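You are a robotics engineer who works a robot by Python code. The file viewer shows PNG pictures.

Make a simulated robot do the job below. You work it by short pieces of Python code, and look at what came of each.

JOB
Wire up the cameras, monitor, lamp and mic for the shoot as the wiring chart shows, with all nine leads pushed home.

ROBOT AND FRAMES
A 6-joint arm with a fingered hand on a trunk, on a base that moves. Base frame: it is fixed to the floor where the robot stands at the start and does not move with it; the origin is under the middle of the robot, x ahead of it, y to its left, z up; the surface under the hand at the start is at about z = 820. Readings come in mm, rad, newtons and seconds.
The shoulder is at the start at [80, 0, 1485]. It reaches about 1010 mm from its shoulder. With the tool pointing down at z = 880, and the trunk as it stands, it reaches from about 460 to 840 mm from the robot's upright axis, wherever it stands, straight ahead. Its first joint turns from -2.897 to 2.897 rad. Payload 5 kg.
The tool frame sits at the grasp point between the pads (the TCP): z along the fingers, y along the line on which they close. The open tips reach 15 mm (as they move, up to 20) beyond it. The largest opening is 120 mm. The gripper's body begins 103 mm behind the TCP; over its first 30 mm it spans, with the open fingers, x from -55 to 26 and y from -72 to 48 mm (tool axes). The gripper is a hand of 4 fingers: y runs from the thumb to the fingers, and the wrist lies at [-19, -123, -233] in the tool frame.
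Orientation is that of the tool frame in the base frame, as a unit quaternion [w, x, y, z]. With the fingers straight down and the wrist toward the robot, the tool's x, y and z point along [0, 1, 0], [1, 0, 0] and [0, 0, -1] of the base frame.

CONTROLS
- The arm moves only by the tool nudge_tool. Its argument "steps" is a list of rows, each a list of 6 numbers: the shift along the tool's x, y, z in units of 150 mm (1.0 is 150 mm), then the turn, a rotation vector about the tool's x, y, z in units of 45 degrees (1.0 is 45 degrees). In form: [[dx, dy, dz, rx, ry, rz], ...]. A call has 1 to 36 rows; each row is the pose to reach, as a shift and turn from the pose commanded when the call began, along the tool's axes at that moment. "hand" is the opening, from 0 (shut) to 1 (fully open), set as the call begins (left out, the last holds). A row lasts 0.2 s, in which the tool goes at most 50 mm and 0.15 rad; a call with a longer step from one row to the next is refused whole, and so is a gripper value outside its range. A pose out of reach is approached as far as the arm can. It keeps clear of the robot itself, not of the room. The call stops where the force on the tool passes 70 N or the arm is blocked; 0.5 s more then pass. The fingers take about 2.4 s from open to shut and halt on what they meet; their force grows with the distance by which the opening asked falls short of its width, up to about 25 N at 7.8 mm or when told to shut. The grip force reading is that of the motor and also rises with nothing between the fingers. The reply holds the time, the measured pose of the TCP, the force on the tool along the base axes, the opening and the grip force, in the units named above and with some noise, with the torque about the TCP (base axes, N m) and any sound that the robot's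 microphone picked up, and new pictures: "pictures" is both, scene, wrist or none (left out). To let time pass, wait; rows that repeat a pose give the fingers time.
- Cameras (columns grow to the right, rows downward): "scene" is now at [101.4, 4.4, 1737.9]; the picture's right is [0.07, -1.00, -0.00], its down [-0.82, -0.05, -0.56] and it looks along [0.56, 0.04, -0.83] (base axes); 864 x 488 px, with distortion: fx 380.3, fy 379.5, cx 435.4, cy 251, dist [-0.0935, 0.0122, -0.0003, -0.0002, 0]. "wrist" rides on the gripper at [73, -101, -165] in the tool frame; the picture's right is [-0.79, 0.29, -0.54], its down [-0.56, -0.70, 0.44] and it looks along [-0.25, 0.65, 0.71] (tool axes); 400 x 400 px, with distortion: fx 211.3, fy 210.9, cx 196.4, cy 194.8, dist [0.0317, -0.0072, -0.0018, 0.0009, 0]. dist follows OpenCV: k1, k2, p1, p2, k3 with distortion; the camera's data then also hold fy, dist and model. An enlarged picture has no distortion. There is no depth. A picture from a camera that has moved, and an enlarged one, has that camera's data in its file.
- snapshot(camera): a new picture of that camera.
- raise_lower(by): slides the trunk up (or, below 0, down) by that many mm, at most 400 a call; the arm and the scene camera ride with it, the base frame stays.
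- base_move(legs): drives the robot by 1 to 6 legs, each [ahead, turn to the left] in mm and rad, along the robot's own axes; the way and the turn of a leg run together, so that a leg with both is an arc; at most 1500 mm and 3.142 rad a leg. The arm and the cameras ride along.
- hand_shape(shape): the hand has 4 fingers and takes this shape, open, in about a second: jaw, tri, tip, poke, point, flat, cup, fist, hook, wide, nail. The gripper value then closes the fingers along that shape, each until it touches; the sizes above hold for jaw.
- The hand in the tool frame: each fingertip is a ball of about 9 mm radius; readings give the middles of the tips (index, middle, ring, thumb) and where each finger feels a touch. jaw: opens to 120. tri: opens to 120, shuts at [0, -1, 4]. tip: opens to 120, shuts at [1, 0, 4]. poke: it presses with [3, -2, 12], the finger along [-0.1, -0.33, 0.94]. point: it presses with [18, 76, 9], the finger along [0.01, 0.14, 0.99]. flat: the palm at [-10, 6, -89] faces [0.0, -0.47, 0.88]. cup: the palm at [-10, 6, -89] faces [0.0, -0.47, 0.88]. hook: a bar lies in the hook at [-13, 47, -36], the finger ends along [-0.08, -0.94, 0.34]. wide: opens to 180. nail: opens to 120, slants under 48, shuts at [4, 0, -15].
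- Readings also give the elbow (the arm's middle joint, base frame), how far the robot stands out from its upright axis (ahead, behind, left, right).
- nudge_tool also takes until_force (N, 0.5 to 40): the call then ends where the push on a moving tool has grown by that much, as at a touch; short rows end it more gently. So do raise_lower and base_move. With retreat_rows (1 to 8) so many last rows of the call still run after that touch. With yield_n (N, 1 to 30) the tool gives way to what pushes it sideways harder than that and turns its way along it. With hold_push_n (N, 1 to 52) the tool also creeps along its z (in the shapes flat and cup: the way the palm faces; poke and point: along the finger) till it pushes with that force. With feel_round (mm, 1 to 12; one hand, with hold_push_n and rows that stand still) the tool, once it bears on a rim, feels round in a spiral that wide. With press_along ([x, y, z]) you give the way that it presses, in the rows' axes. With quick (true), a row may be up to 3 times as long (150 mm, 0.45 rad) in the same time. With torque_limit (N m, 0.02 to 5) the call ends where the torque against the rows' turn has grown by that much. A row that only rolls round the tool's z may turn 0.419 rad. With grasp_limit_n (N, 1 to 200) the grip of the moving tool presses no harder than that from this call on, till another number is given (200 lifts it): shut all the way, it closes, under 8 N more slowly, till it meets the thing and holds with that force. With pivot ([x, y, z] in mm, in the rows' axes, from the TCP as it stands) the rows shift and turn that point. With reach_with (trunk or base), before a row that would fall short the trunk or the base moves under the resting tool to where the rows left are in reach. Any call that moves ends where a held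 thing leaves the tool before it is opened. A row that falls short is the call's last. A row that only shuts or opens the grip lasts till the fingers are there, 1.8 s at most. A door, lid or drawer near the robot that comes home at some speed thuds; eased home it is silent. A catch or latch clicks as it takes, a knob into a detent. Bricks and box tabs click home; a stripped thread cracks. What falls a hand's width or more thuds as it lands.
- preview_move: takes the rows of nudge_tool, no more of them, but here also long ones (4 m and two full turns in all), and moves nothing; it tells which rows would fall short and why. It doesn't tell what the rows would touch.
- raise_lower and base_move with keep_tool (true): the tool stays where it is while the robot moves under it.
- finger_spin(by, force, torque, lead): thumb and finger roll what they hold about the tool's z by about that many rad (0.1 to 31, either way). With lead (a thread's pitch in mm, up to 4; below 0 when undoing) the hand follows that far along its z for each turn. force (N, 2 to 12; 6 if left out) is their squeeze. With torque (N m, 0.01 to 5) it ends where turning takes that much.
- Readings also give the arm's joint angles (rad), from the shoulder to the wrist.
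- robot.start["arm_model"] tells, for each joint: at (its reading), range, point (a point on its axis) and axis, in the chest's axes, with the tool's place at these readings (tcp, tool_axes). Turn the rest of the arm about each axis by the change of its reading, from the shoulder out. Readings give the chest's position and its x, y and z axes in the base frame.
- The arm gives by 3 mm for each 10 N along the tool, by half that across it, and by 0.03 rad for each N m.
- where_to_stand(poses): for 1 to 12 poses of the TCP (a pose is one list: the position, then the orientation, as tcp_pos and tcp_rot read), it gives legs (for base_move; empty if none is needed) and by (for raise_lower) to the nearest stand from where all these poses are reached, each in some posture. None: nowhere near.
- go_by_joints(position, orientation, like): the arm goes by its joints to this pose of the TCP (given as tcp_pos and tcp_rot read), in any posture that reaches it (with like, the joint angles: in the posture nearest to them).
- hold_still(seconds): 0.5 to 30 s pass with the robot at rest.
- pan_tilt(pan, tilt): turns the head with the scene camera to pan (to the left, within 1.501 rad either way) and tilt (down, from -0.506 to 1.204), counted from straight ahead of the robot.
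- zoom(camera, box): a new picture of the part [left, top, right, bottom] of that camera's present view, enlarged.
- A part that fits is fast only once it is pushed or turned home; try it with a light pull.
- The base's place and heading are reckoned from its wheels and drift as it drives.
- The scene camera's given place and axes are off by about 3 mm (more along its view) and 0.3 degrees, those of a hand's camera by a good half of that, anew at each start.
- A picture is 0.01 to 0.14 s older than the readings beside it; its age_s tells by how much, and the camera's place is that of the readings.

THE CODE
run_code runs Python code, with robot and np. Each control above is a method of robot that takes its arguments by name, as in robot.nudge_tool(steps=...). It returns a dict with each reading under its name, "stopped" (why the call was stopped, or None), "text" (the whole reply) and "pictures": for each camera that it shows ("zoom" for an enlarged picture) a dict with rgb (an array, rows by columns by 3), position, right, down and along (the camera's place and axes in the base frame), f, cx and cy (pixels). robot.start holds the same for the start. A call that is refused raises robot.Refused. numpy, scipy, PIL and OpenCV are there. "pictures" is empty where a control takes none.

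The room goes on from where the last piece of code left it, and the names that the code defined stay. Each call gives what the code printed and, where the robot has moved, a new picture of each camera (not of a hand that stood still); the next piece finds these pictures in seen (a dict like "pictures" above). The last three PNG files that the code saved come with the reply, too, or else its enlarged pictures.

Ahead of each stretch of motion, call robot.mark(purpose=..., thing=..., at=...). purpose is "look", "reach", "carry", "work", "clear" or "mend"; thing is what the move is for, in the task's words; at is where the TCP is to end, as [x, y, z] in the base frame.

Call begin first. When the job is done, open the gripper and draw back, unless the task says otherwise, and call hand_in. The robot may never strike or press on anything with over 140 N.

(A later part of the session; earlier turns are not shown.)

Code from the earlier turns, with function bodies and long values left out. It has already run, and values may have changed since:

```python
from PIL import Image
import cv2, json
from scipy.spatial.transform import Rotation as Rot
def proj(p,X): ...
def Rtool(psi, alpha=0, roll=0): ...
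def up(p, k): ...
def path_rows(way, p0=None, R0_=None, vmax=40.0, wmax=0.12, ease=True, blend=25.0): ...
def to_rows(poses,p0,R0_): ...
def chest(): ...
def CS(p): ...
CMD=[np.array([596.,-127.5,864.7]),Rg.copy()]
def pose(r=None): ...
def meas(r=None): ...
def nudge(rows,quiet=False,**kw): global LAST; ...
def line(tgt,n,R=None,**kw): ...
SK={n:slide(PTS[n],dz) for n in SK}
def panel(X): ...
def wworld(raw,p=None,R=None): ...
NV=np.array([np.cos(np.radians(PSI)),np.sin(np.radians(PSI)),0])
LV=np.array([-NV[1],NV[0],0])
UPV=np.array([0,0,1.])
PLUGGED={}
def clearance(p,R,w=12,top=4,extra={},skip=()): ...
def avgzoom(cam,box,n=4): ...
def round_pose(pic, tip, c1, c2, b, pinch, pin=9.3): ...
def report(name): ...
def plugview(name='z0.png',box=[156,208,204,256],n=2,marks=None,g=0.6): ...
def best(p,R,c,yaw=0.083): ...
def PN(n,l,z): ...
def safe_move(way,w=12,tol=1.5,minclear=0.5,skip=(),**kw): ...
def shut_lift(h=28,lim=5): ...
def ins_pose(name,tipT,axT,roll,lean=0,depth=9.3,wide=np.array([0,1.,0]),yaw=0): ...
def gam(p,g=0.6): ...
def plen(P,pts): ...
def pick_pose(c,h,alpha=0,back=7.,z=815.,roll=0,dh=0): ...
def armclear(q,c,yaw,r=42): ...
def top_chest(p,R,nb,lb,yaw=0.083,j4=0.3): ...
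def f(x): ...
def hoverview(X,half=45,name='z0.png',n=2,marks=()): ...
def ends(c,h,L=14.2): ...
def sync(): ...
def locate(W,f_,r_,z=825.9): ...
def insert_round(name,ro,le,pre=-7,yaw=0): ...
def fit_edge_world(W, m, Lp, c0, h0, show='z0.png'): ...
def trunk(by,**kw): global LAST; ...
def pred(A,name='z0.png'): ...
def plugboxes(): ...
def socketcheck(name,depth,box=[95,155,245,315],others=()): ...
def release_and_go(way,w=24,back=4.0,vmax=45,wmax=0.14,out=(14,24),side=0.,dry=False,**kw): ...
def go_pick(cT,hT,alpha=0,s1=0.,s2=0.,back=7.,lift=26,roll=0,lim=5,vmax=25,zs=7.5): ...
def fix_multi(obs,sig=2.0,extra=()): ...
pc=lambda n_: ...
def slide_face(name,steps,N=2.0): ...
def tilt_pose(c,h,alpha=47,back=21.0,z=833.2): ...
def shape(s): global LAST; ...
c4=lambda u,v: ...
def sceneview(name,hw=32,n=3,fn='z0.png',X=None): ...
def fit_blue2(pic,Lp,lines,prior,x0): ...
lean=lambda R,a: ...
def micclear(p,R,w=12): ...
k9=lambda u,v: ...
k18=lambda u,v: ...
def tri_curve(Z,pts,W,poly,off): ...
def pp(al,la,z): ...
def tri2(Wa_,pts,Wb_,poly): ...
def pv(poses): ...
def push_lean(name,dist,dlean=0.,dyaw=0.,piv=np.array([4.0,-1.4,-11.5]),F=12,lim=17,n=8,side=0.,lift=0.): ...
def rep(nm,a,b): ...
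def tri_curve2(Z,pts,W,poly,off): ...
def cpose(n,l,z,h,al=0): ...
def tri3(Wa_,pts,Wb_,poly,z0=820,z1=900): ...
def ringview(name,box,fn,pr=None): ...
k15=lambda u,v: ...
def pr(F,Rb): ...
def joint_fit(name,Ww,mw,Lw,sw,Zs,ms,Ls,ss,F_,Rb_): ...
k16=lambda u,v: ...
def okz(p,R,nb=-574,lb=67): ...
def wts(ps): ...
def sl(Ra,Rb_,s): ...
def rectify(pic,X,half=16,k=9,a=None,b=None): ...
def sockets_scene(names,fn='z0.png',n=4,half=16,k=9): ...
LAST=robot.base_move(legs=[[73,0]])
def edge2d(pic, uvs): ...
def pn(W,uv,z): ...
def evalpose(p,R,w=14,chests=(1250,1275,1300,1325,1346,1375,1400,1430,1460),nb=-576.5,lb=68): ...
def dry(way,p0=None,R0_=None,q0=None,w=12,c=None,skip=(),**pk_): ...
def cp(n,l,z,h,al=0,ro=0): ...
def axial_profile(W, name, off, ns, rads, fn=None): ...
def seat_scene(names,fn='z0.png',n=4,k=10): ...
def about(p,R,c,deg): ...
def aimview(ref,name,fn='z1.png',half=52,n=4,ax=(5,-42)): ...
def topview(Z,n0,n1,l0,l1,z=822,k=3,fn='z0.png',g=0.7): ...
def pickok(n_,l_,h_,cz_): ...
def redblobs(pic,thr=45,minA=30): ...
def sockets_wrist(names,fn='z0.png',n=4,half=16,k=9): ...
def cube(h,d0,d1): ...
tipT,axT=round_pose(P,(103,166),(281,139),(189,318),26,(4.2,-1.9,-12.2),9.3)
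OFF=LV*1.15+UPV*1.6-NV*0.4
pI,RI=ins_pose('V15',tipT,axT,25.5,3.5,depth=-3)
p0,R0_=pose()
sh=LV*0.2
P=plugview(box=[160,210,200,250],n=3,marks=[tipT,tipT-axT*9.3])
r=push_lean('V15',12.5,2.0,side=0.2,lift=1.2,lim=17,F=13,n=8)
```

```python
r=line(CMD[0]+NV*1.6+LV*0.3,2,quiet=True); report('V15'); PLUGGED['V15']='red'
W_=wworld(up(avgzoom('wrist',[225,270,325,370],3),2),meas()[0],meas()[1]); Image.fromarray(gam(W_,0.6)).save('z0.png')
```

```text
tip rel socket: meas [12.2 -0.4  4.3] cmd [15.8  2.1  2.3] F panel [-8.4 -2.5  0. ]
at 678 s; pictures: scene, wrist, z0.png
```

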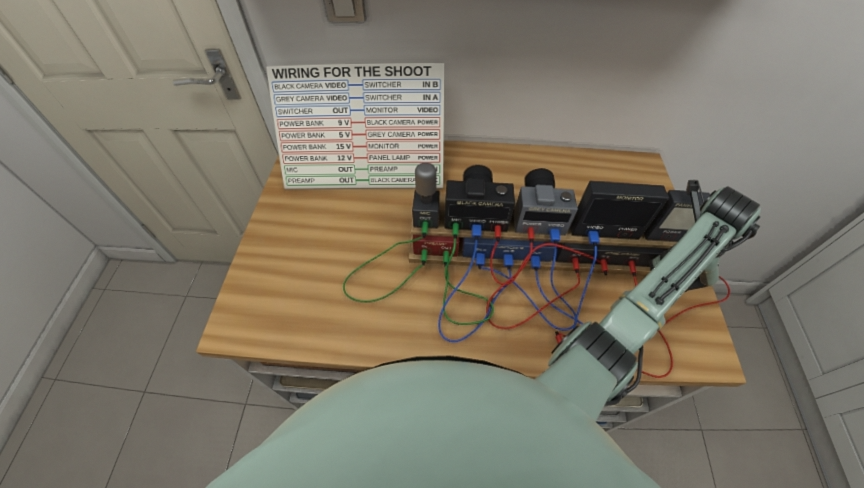

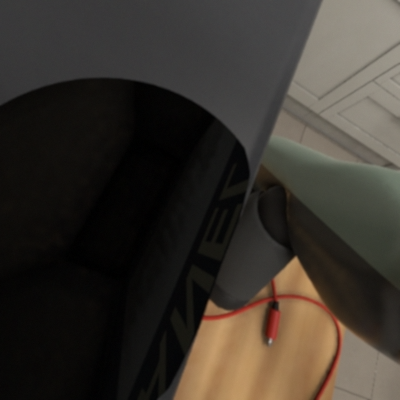

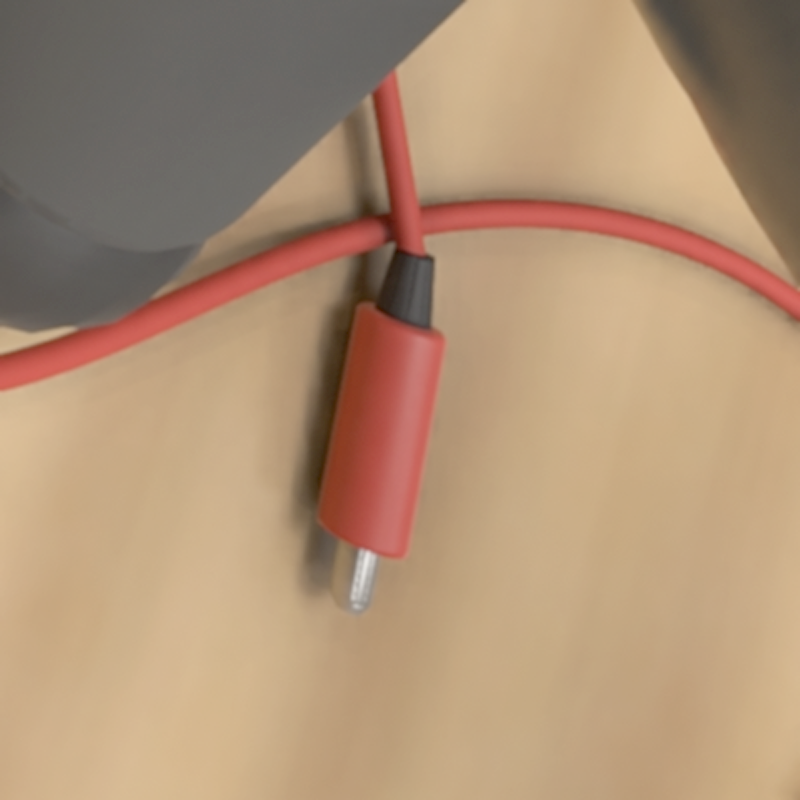

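```python
ca,ha=locate(W_,(362,539),(400,319))
pk,Rk=pick_pose(ca,ha,0,7.5); print(best(pk+UPV*46,Rk,chest()[0]),best(pk,Rk,chest()[0]))
p0,R0_=pose()
way=[(PN(-75,-405,890),sl(R0_,Rk,0.15)),(PN(-125,-385,890),sl(R0_,Rk,0.7)),(pk+UPV*46,Rk)]
release_and_go(way,w=23,back=7,side=0,dry=True)
robot.mark(purpose='clear',thing='red lead at POWER BANK 15 V',at=[float(v) for v in way[0][0]])
r=release_and_go(way,w=23,back=7,side=0,vmax=32)
robot.mark(purpose='reach',thing='red lead, second plug',at=[float(v) for v in pk])
Wh=hoverview(ca,half=60,name='z0.png',marks=ends(ca,ha))
SE4=seat_scene(['V5','V9','V12','V15'],'z1.png')
Zq=CS(avgzoom('scene',[610,290,700,340.6],3)); Image.fromarray(cv2.resize(gam(Zq,0.7),None,fx=1.5,fy=1.5,interpolation=cv2.INTER_CUBIC)).save('z2.png')
```

```text
[ 648.1 -374.1  825.9] [-146.8 -353.7  825.9] hd 102.9 len 28.3
(array([ 1.107,  0.45 ,  0.   ,  1.666,  0.631, -1.825, -0.994]), np.float64(1.2847580537687562e-13)) (array([ 1.107,  0.409,  0.   ,  1.59 ,  0.617, -1.73 , -1.064]), np.float64(1.8952231098953526e-13))
rows 20 ik err 0.0 qmin [ 0.81  0.45  1.25 -0.09 -1.83 -0.99] qmax [ 1.11  0.7   1.69  0.63 -1.75  0.86] clear [(18.2, 'index', 'relief V15'), (34.2, 'index', 'relief V15')]
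rows 20 ik err 0.0 qmin [ 0.81  0.45  1.25 -0.09 -1.83 -0.99] qmax [ 1.11  0.7   1.69  0.63 -1.75  0.86] clear [(18.2, 'index', 'relief V15'), (33.9, 'index', 'relief V15')]
t 682.7 p [ 651.3 -384.4  861.4] F [-0.2, -0.6, -0.9] T [0.02, 0.03, 0.01] w 24.0 ff 0.2 stop None
   tips [4.1, 21.0, -14.9] [3.0, -22.0, -17.3] q [1.114, 0.45, 0.0, 1.667, 0.637, -1.822, -0.997]
   > joints allow a turn about the tool's z of: [2.269, -0.349]
   cmd [ 651.582 -384.652  861.   ] fk [ 651.112 -384.607  861.495] dR [-0.035 -0.412  0.   ]
sync preview [ 651.4 -384.5  862. ] meas [ 651.2 -384.5  861.4] dR [0.05 0.01 0.04]
mark [276.2 326.6]
mark [325.8 356.7]
mark [471.3 444.8]
mark [515.6 471.5]
at 683 s; pictures: scene, wrist, z0.png, z1.png, z2.png
```

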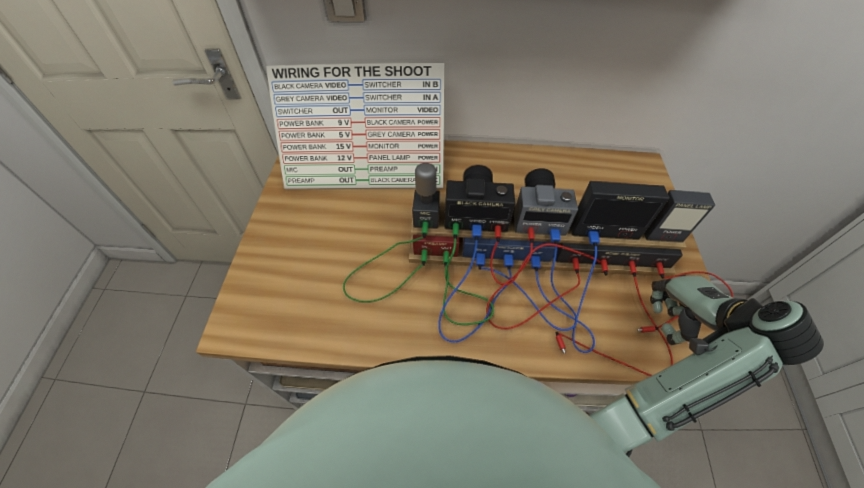

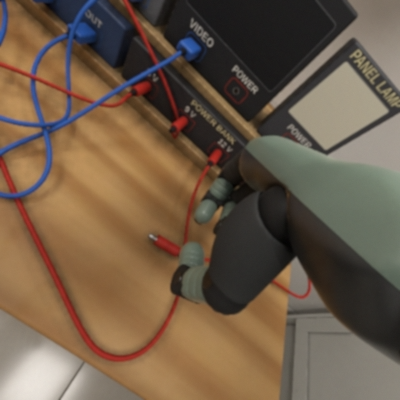

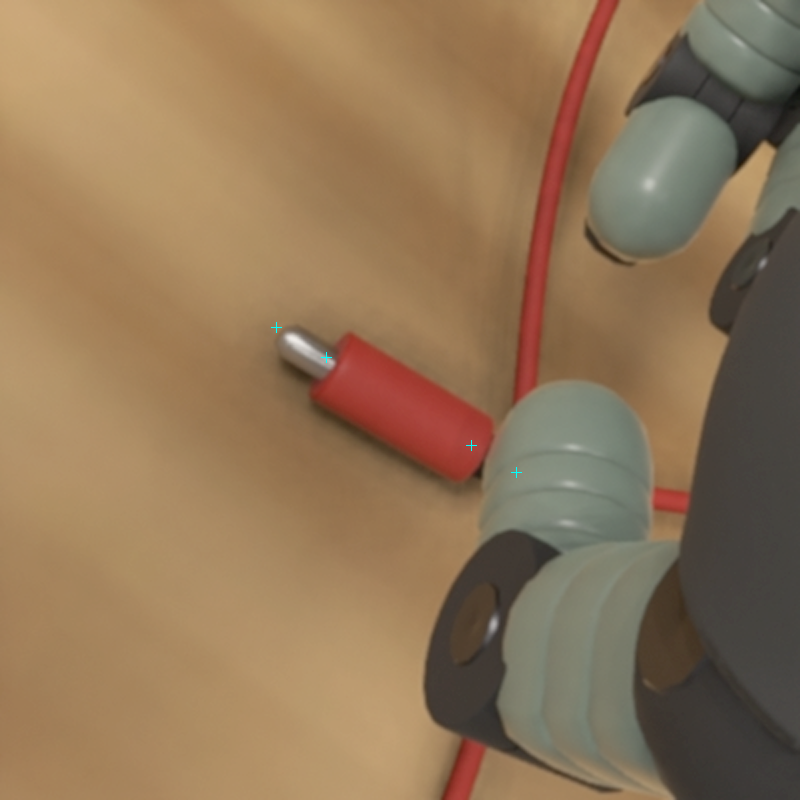

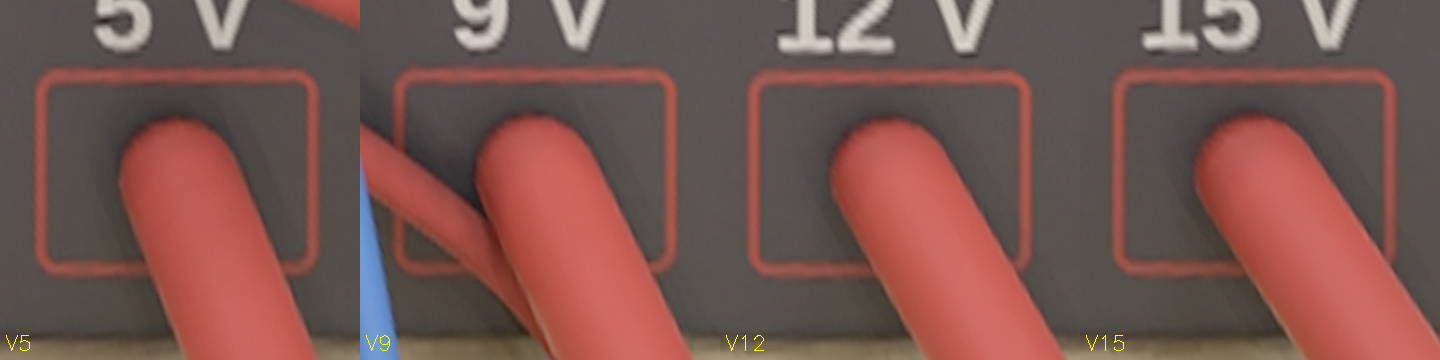

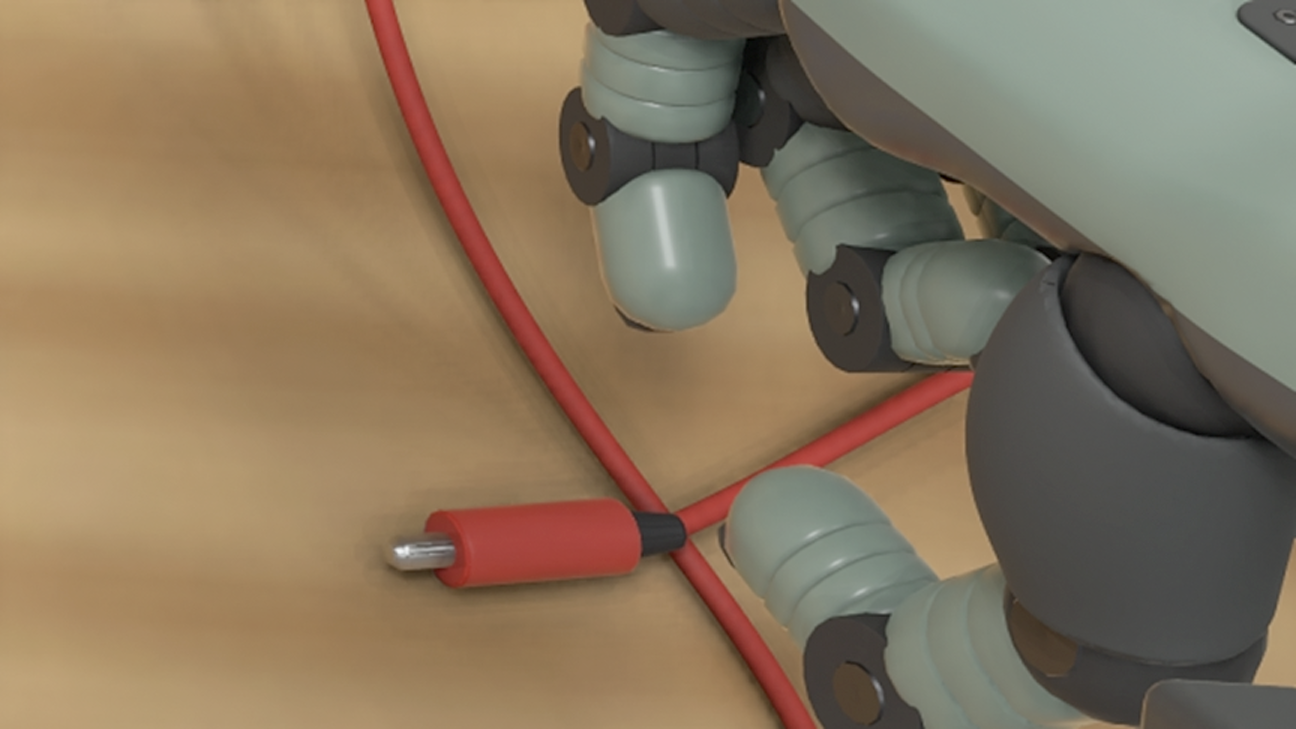

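```python
ca,ha=locate(Wh,(332,364),(478,451))
pk,Rk=pick_pose(ca,ha,5,7.6); x_=np.array([np.cos(np.radians(ha)),np.sin(np.radians(ha)),0]); y=Rk[:,1].copy(); pk=pk-y*2.5
p0,R0_=pose()
poses=path_rows([(pk+x_*16+UPV*24,Rk),(pk+x_*16+UPV*3.2,Rk)],vmax=20,blend=8.,ease=False)+[(pk+x_*d_+UPV*3.0,Rk) for d_ in (12,7,3,0)]
r=nudge(to_rows(poses,p0,R0_),quiet=True); print(r['stopped'],r['contact_force'],r.get('touch'))
Wh=hoverview(ca,half=45,name='z0.png',marks=ends(ca,ha))
```

```text
[ 648.  -375.6  825.9] [-147.1 -355.2  825.9] hd 103.3 len 28.5
None [-0.3, 0.5, -0.1] None
mark [208.5 291. ]
mark [285.3 335.3]
mark [511.6 465.9]
mark [580.9 505.9]
at 684 s; pictures: scene, wrist, z0.png
```

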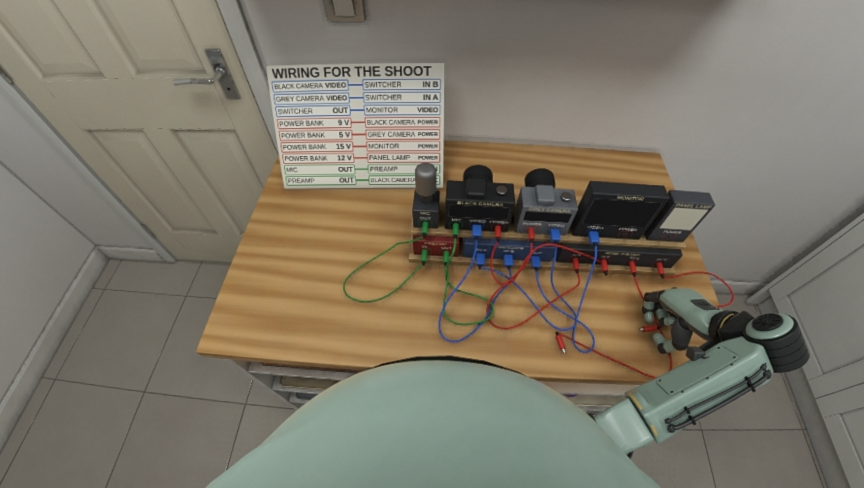

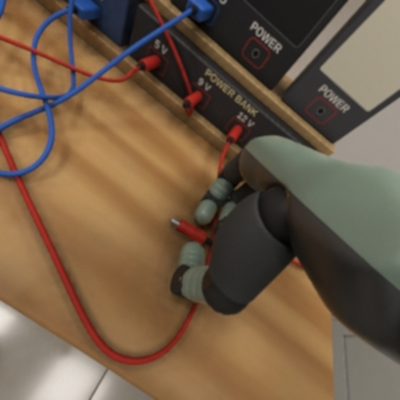

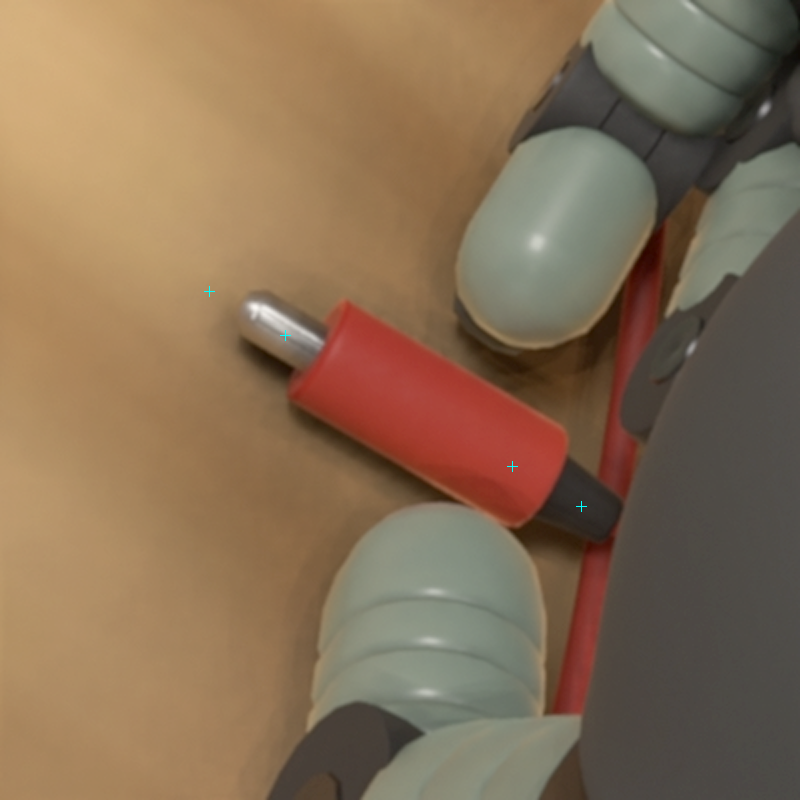

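```python
ca,ha=locate(Wh,(319,352),(543,478))
pk,Rk=pick_pose(ca,ha,5,8.6); pk=pk-Rk[:,1]*2.5
p0,R0_=pose()
r=nudge(to_rows([(pk+UPV*2.8,Rk)]+[(pk+UPV*(1.5-1.3*k),Rk) for k in range(5)],p0,R0_),until_force=3,quiet=True); CMD[1]=Rk; CMD[0][:2]=pk[:2]
print('down z',CMD[0][2].round(1),r['contact_force'],r.get('touch'),(r['stopped'] or '')[:20])
r=shut_lift(26)
P=plugview()
```

```text
[ 649.4 -379.3  825.9] [-146.  -359.   825.9] hd 104.0 len 28.2
down z 813.3 [-0.4, 0.3, 1.1] [[7.0, 16.8, -5.9], None, None, None] stopped in row 6: th
shut: w 6.4 ff 4.7 touch [[3.5, 4.8, -11.2], None, None, [3.5, -8.7, -13.1]] z 812.6
lift: w 6.5 ff 5.3 touch [[3.5, 4.4, -14.4], None, None, [4.7, -7.2, -14.4]] tips [4.4, 9.9, -15.6] [3.2, -16.4, -16.6] stop None
at 690 s; pictures: scene, wrist, z0.png
```

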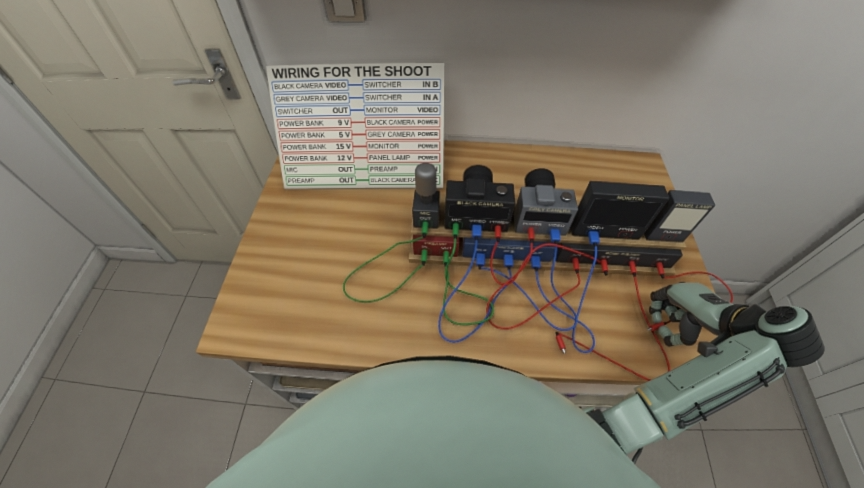

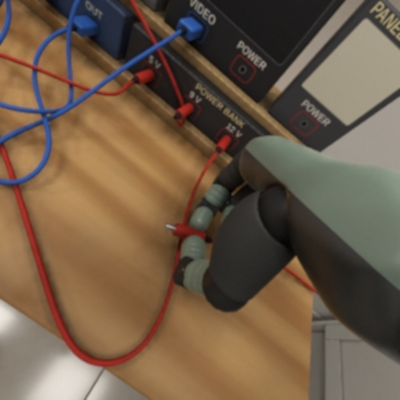

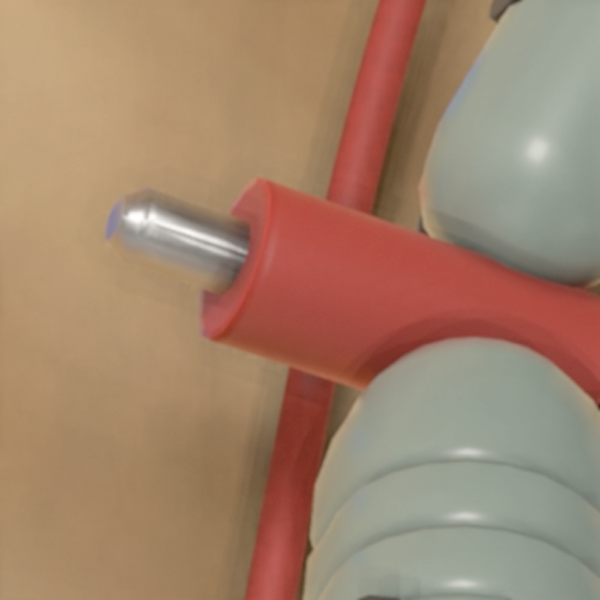

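```python
sync()
tipT,axT=round_pose(P,(115,219),(263,179),(211,339),24,(3.9,-2.3,-13.2),9.3)
SW2=sockets_wrist(['MONPOW','LAMP'],'z0.png')
for ro in (0,5,10):
  for le in (0,3,6):
    p_,R_=ins_pose('MONPOW',tipT,axT,ro,le,depth=12); q,e=best(p_,R_,chest()[0]); q2,e2=best(p_-NV*30,R_,chest()[0]); print(ro,le,round(e,1),round(e2,1),q[3].round(2),q2[5].round(2),clearance(p_,R_,12,3))
```

```text
sync preview [ 650.8 -389.8  838.1] meas [ 650.5 -390.3  838.9] dR [ 0.21  0.09 -0.03]
face [ 24.022  -7.164 -11.217] tip [ 33.05   -9.239 -10.383] yaw -12.9 pitch 5.1 dia 11.7 grip behind face 20.8 miss 0.3 tip px [115.012 219.759]
MONPOW view dir [281.  28. -89.]
LAMP view dir [281. -69. -89.]
0 0 0.0 0.0 1.64 -1.89 [(-5.3, 'thumb', 'MON'), (-2.6, 'palm', 'MON'), (6.2, 'flange', 'MON')]
0 3 0.0 0.0 1.68 -1.87 [(-1.3, 'thumb', 'MON'), (3.1, 'palm', 'MON'), (8.5, 'thumb', 'shelf')]
0 6 0.0 0.0 1.71 -1.84 [(2.5, 'thumb', 'MON'), (7.0, 'thumb', 'shelf'), (8.0, 'index', 'shelf')]
5 0 0.0 0.0 1.62 -1.95 [(-5.3, 'thumb', 'MON'), (-0.6, 'palm', 'MON'), (10.0, 'index', 'shelf')]
5 3 0.0 0.0 1.66 -1.92 [(-1.2, 'thumb', 'MON'), (4.3, 'palm', 'MON'), (8.5, 'index', 'shelf')]
5 6 0.0 0.0 1.69 -1.89 [(2.8, 'thumb', 'MON'), (7.0, 'index', 'shelf'), (8.1, 'thumb', 'shelf')]
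10 0 0.0 0.0 1.59 -2.0 [(-5.3, 'thumb', 'MON'), (1.2, 'palm', 'MON'), (9.1, 'index', 'shelf')]
10 3 0.0 0.0 1.63 -1.97 [(-1.1, 'thumb', 'MON'), (5.6, 'palm', 'MON'), (7.5, 'index', 'shelf')]
10 6 0.0 0.0 1.67 -1.94 [(3.1, 'thumb', 'MON'), (6.0, 'index', 'shelf'), (9.2, 'thumb', 'shelf')]
at 690 s; pictures: scene, wrist, z0.png
```

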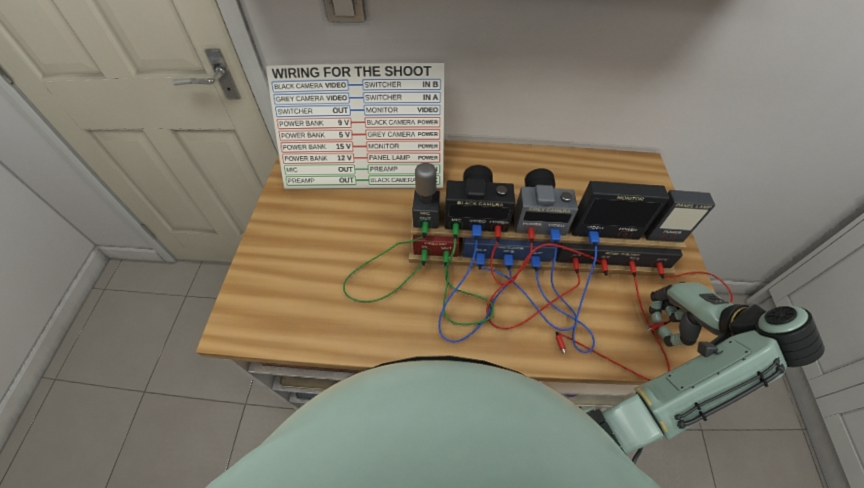

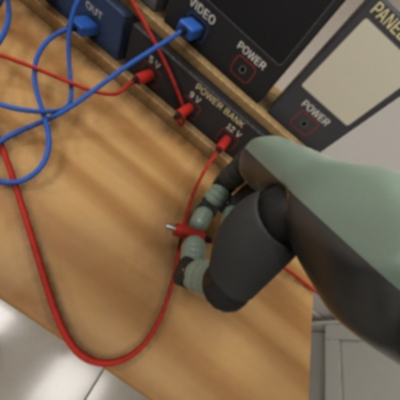

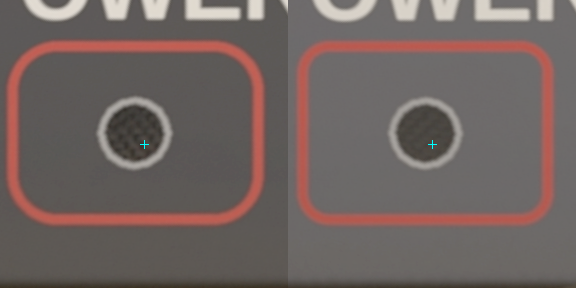

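```python
OFF=LV*1.0+UPV*1.4-NV*0.5
pI,RI=ins_pose('MONPOW',tipT,axT,5,4,depth=-18,yaw=5); pI=pI+OFF
way=[(PN(-125,-345,890),Rtool(75,8,0)),(PN(-70,-312,918),Rtool(25,13,2)),(pI-NV*14+UPV*4,lean(RI,2)),(pI,RI)]
q=dry(way,vmax=26,skip=['table'])
robot.mark(purpose='carry',thing='red lead plug to MONITOR POWER',at=[float(v) for v in pI])
r=safe_move(way,vmax=26,hand=0,grasp_limit_n=11,skip=['table'],minclear=4,quiet=True); print(r['stopped'],r['contact_force'],r['touch'],r['fingertips'][0],r['fingertips'][3]); sync()
P=plugview(box=[160,210,200,250],n=4,marks=[tipT,tipT-axT*9.3])
Zs=sceneview('MONPOW',hw=36,n=3,fn='z1.png')
```

```text
18 rows; err 0.0 q [ 0.55  0.33  1.57 -0.47 -1.89 -0.95] [ 1.12  0.48  2.03  0.65 -1.69  0.97] (21.1, 'thumb', 'plug MONVID') (97, 'MON')
ik err 0.0 q end [ 0.55  0.49  1.79 -0.47 -1.88  0.97] clear (21.1, 'thumb', 'plug MONVID')
None [0.8, -0.4, -0.3] [[3.7, 2.6, -12.0], None, None, [4.6, -7.7, -13.2]] [5.4, 10.1, -14.2] [3.0, -14.9, -18.1]
sync preview [ 766.  -314.4  908.8] meas [ 766.2 -314.   909.3] dR [ 0.03  0.06 -0.  ]
socket px [637.7 367.2] px/mm n,l,z [array([-1.8 , -6.42]), array([-8.17, -0.43]), array([ 3.43, -4.85])]
at 694 s; pictures: scene, wrist, z0.png, z1.png
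```

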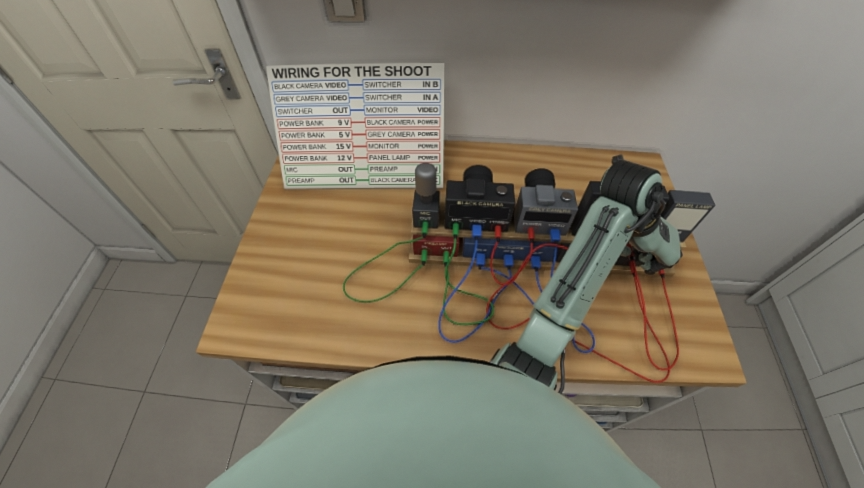

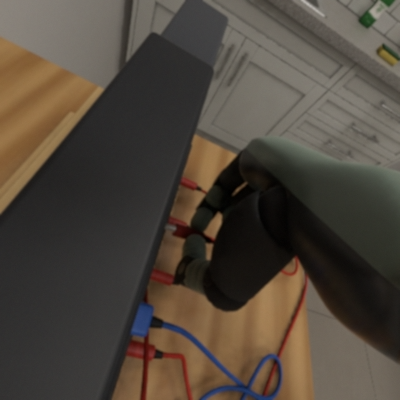

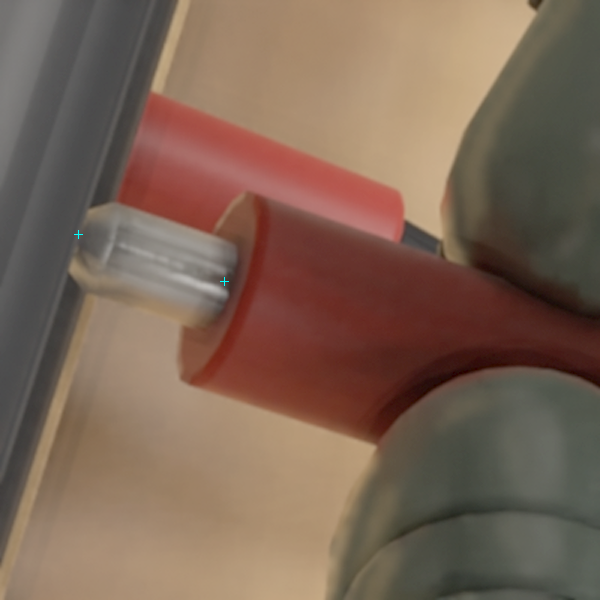

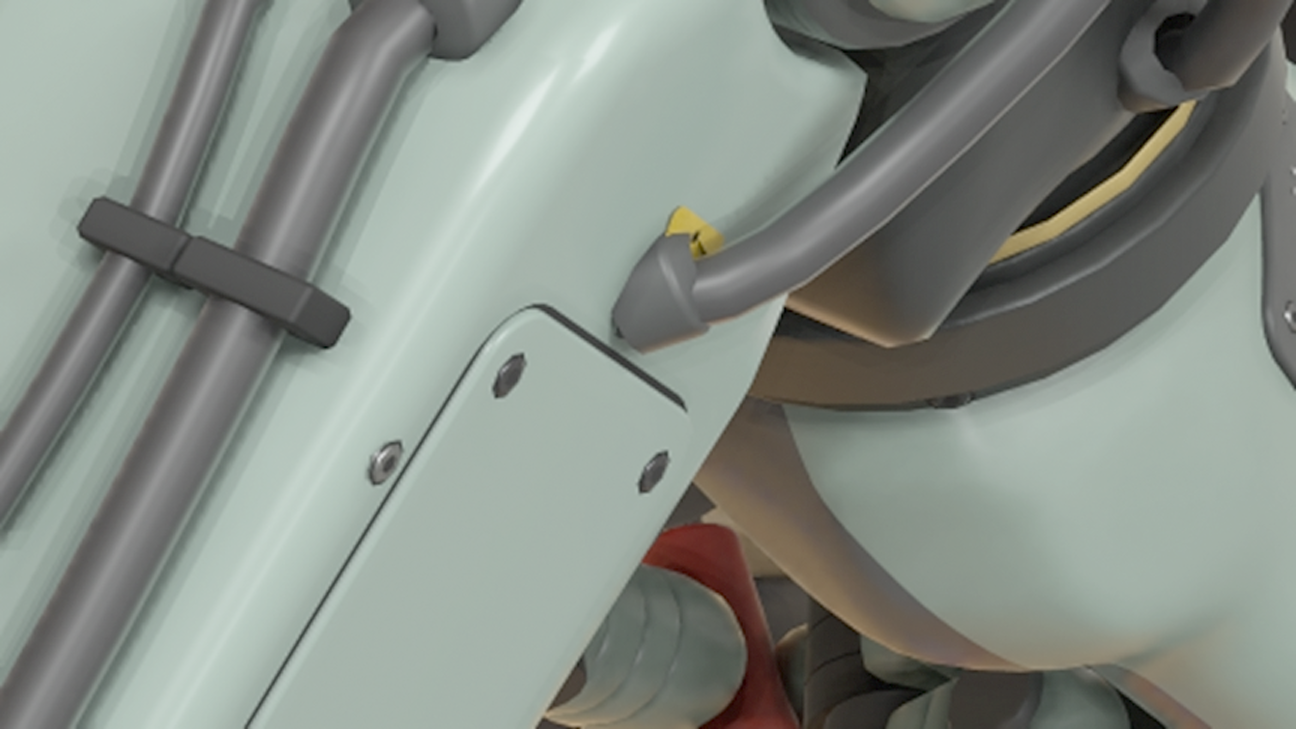

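```python
tipT,axT=round_pose(P,(80,243),(251,192),(187,382),26,(4.0,-2.4,-12.8),9.3)
report('MONPOW'); print('plug axis in panel',np.round([(CMD[1]@axT)@v for v in (NV,LV,UPV)],3))
aimview(['V12','V9'],'MONPOW',fn='z2.png')
for ya,le in [(3,3),(4,3),(7,7)]:
    print(ya,le,[clearance(*ins_pose('MONPOW',tipT,axT,5,le,depth=d_,yaw=ya),12,2) for d_ in (3,12)])
```

```text
face [ 23.896  -7.136 -10.278] tip [32.927 -9.092 -9.233] yaw -12.2 pitch 6.4 dia 11.67 grip behind face 20.6 miss 0.5 tip px [ 72.304 239.774]
   tip rel socket: meas [-17.8   0.7   0.4] cmd [-17.9   0.5   0.1] F panel [ 0.8 -0.5 -0.3]
plug axis in panel [0.996 0.072 0.051]
V12 down in picture = (l,z) [ 0.9  -0.43]
V9 down in picture = (l,z) [ 0.98 -0.2 ]
MONPOW down in picture = (l,z) [ 0.92 -0.4 ]
3 3 [[(11.5, 'thumb', 'MON'), (13.5, 'index', 'shelf')], [(2.5, 'thumb', 'MON'), (8.6, 'index', 'shelf')]]
4 3 [[(12.0, 'thumb', 'MON'), (13.3, 'index', 'shelf')], [(3.0, 'thumb', 'MON'), (8.6, 'index', 'shelf')]]
7 7 [[(11.1, 'index', 'shelf'), (13.3, 'thumb', 'shelf')], [(6.2, 'index', 'shelf'), (8.4, 'thumb', 'MON')]]
at 694 s; pictures: z2.png
```

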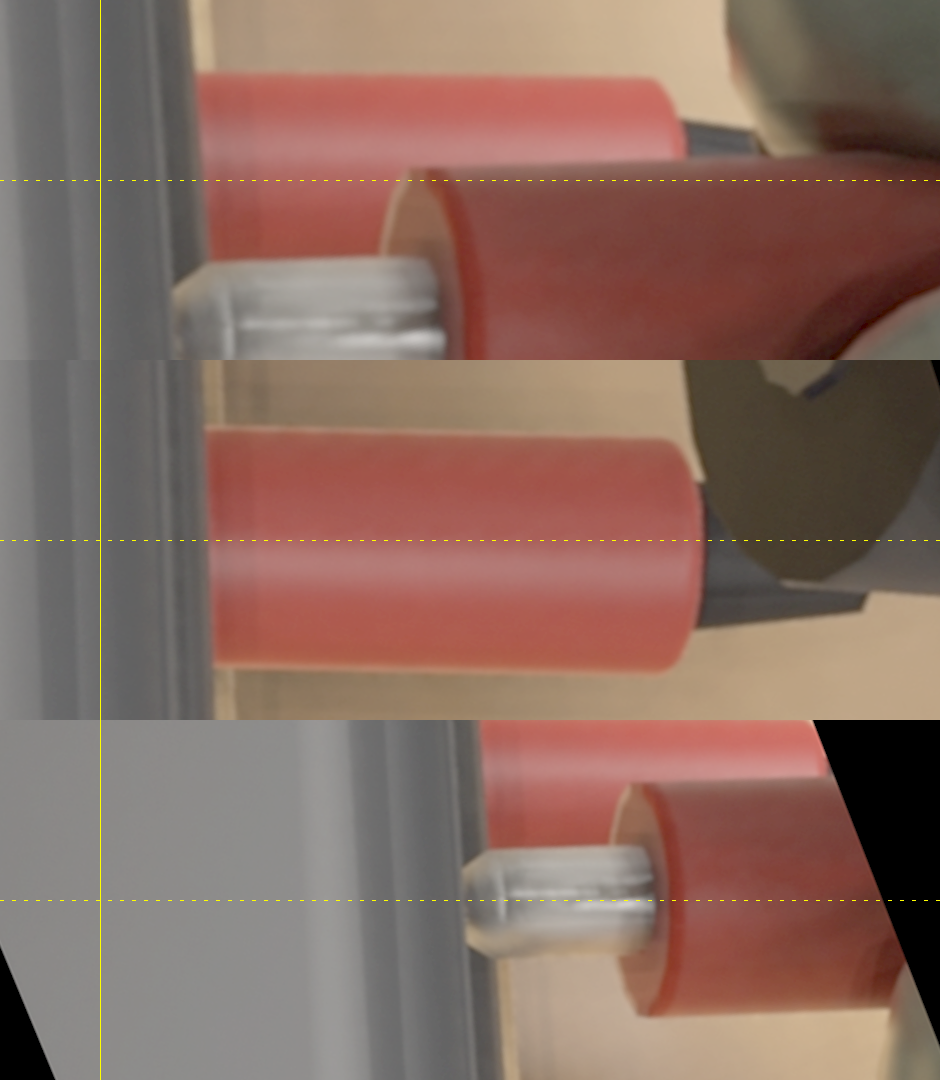

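```python
import inspect
print('OFF panel',OFF@NV,OFF@LV,OFF[2])
report('MONPOW')
for le,dep,ya in [(3,-3,4),(3,2.5,4),(7,9.3,7),(5,9.3,7),(7,9.3,4)]:
    pI,RI=ins_pose('MONPOW',tipT,axT,5,le,depth=dep,yaw=ya)
    print(le,dep,ya,clearance(pI+OFF,RI,12,4))
p0,R0_=pose(); pI,RI=ins_pose('MONPOW',tipT,axT,5,3,depth=-3,yaw=4)
print(np.degrees(Rot.from_matrix(RI@R0_.T).as_rotvec()), panel(pI+OFF)-panel(p0))
```

```text
OFF panel -0.5 1.0 1.4
   tip rel socket: meas [-17.8   0.7   0.4] cmd [-17.9   0.5   0.1] F panel [ 0.8 -0.5 -0.3]
3 -3 4 [(15.3, 'thumb', 'plug MONVID'), (18.5, 'thumb', 'MON'), (19.0, 'index', 'shelf'), (20.0, 'thumb', 'shelf')]
3 2.5 4 [(13.0, 'thumb', 'MON'), (15.0, 'thumb', 'plug MONVID'), (15.1, 'index', 'shelf'), (16.2, 'thumb', 'shelf')]
7 9.3 7 [(8.8, 'index', 'shelf'), (11.1, 'thumb', 'shelf'), (11.6, 'thumb', 'MON'), (11.9, 'index', 'MON')]
5 9.3 7 [(9.8, 'index', 'shelf'), (10.2, 'thumb', 'MON'), (12.0, 'index', 'MON'), (12.0, 'thumb', 'shelf')]
7 9.3 4 [(9.2, 'index', 'shelf'), (9.9, 'thumb', 'MON'), (10.8, 'thumb', 'shelf'), (12.7, 'index', 'MON')]
[ 0.023 -0.098 -0.12 ] [14.394  0.581  1.212]
at 694 s; pictures: none, as the robot has not moved
```

```python
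OFF=LV*0.9+UPV*1.35-NV*0.5
pI,RI=ins_pose('MONPOW',tipT,axT,5,3,depth=-3,yaw=4)
robot.mark(purpose='work',thing='red lead plug into the monitor power socket',at=[float(v) for v in pI+OFF+NV*12.3])
r=line(pI+OFF,4,RI,quiet=True); report('MONPOW')
r=line(pI+OFF+NV*8,6,until_force=2.3,quiet=True); CMD[1]=RI; print('enter:',(r['stopped'] or 'free')[:40],r['fingertips'][0],r['fingertips'][3]); report('MONPOW')
```

```text
tip rel socket: meas [-4.2  0.9 -0.1] cmd [-3.5  0.9  1.4] F panel [0.8 0.7 0. ]
enter: stopped in row 6: the force on the tool  [5.4, 10.1, -14.2] [3.0, -14.9, -18.1]
   tip rel socket: meas [2.  0.4 0.8] cmd [2.  0.5 0.9] F panel [-0.5  0.1  0.5]
at 697 s; pictures: scene, wrist
```

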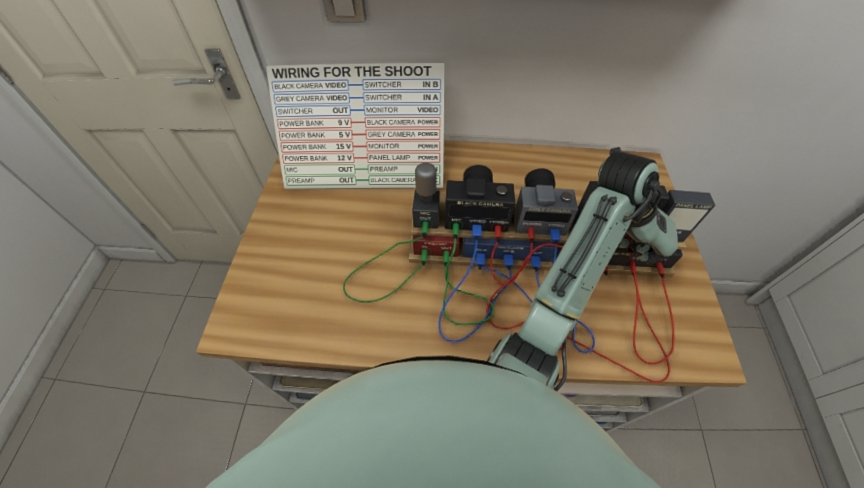

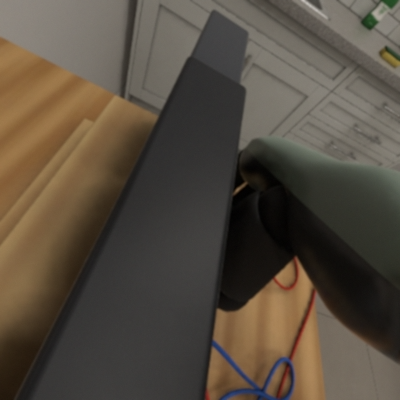

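```python
r=push_lean('MONPOW',12.5,dlean=4,dyaw=3,side=0.9,lift=1.2,lim=18,F=13)
```

```text
push: stop stopped in row 8: the force on the tool changed by as much as was asked; the commanded pose now lies on the row's line, as far along as the tool got | heard [] w 2.3 ff 18.5 touch [[5.2, 3.3, -9.3], None, None, [3.8, -8.2, -10.6]] T [0.02, -0.03, -0.02] [8.0, 9.4, -14.3] [1.7, -14.0, -16.1]
   tip rel socket: meas [5.9 3.3 4.3] cmd [5.9 3.3 4.3] F panel [-5.1 -0.4  0.2]
at 699 s; pictures: scene, wrist
```

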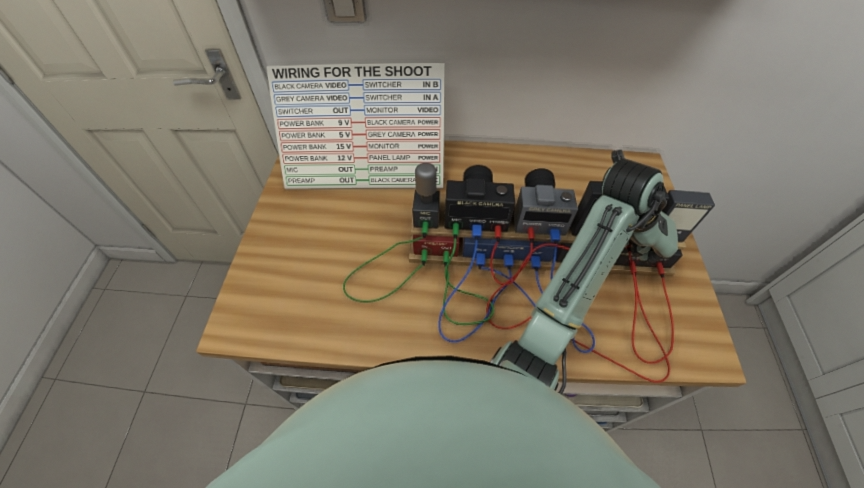

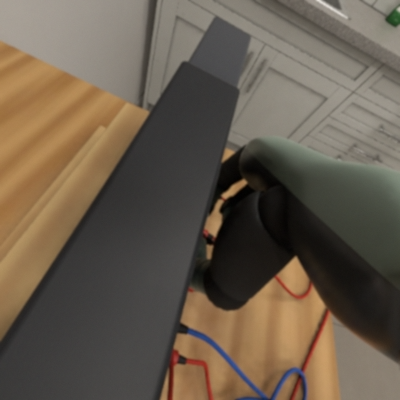

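```python
full=robot.snapshot(camera='wrist')['pictures']['wrist']; W0=wworld(full)
print(panel(np.array(W0['position'])).round(1))
S=SK['MONPOW']
Wz=hoverview(S-NV*30,half=36,name='z0.png',n=4,marks=[S-NV*d for d in (0,10,20,28,38,47.3)])
img=(255*(Wz['rgb']/255.)**0.45).astype(np.uint8).copy()
for d in (0,10,20,28,38,47.3):
    u,v=proj(Wz,S-NV*d); cv2.drawMarker(img,(int(round(u)),int(round(v))),(0,255,255),cv2.MARKER_CROSS,11,1)
Image.fromarray(img).save('z0.png')
s=robot.snapshot(camera='scene')['pictures']['scene']; u,v=proj(CS(s),S); print(u,v)
Z=avgzoom('scene',[u-60,v-34,u+60,v+34],2); Image.fromarray(gam(Z,0.6)).save('z1.png')
print(LAST['text'])
```

```text
[  42.8 -224.1 1101.3]
mark [ 64.7 269.7]
mark [178.2 314.5]
mark [290.  358.6]
mark [378.3 393.4]
mark [487.2 436.4]
mark [587.1 475.9]
625.068514164288 234.3086936116795
clock: 698.8
tcp_pos: [791.5, -310.9, 911.4]
tcp_rot: [-0.056, 0.993, -0.005, 0.106]
contact_force: [-5.1, -0.8, 0.2]
ft_torque: [0.02, -0.03, -0.02]
width: 2.3
finger_force: 18.5
shape: nail
fingertips: [[8.0, 9.4, -14.3], [-11.7, -2.8, -69.0], [-33.9, -4.4, -78.2], [1.7, -14.0, -16.1]]
touch: [[5.2, 3.3, -9.3], -, -, [3.8, -8.2, -10.6]]
joint angles: [0.553, 0.49, 0.0, 1.77, -0.401, -1.817, 0.997]
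elbow: [467.3, -86.8, 961.7]
joints allow a turn about the tool's z of: [0.349, -2.793]
trunk travel left (down, up): [-580.0, 260.0]
robot x, y, heading: [186.7, 8.5, 0.083]
stands out: [635.0, 296.0, 338.0, 439.0]
chest position: [184.6, 10.1, 1301.2]
chest axes: [[0.9963, 0.0856, 0.0007], [-0.0856, 0.9963, 0.0003], [-0.0007, -0.0004, 1.0]]
head pan, tilt: [0.066, 0.972]
stopped in row 8: the force on the tool changed by as much as was asked; the commanded pose now lies on the row's line, as far along as the tool got
at 699 s; pictures: z0.png, z1.png
```

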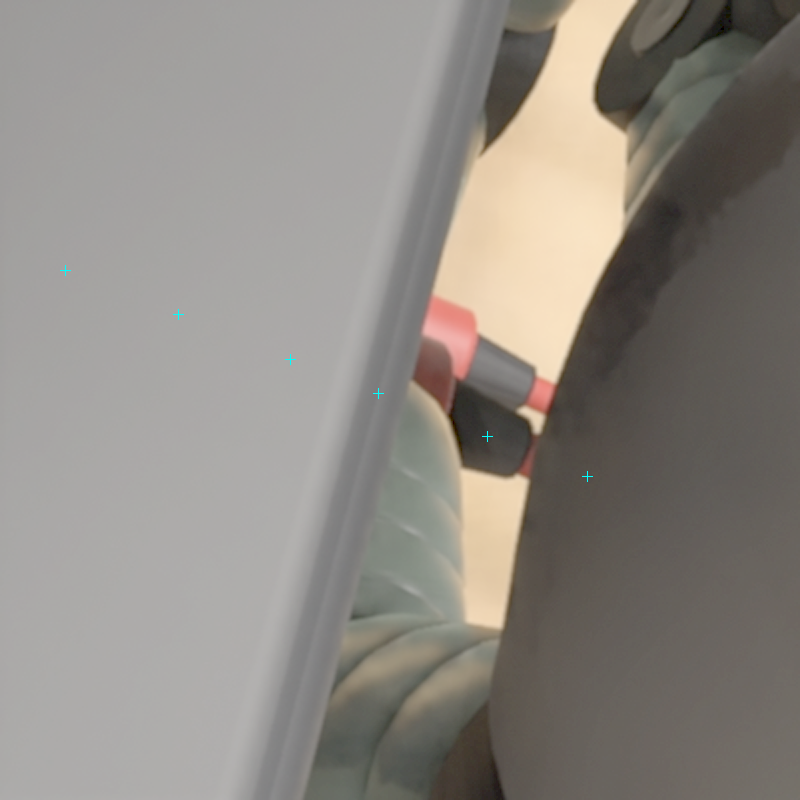

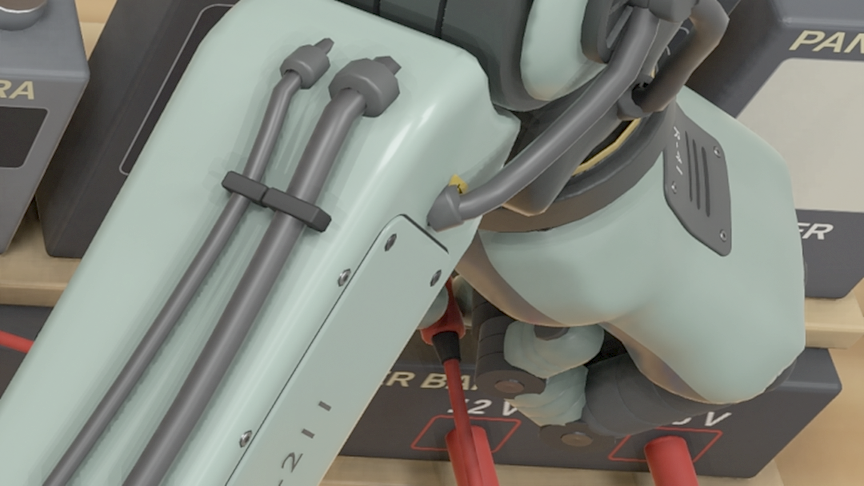

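```python
Zs=CS(avgzoom('scene',[625-30,246-17,625+30,246+17],4)); img=gam(Zs,0.5).copy()
for d in (0,10,20,28,38,47.3):
    u,v=proj(Zs,S-NV*d); cv2.drawMarker(img,(int(round(u)),int(round(v))),(0,255,255),cv2.MARKER_CROSS,11,1); print(d,round(u),round(v))
for nm in ['V12']:
  for d in (0,10,20,28,38):
    u,v=proj(Zs,SK[nm]-NV*d); cv2.drawMarker(img,(int(round(u)),int(round(v))),(255,255,0),cv2.MARKER_CROSS,11,1)
Image.fromarray(img).save('z1.png')
p0,R0_=pose(); print('pinch rel',panel(p0+R0_@np.array([4.0,-1.4,-11.5]))-panel(S))
for T_ in (LAST['touch'][0],LAST['touch'][3]): print(panel(p0+R0_@np.array(T_))-panel(S))
```

```text
0 428 86
10 442 137
20 457 188
28 468 230
38 483 283
47.3 497 333
pinch rel [-23.355  -1.53   -0.482]
[-22.094  -6.108  -2.894]
[-22.791   5.307  -0.635]
at 699 s; pictures: z1.png
```

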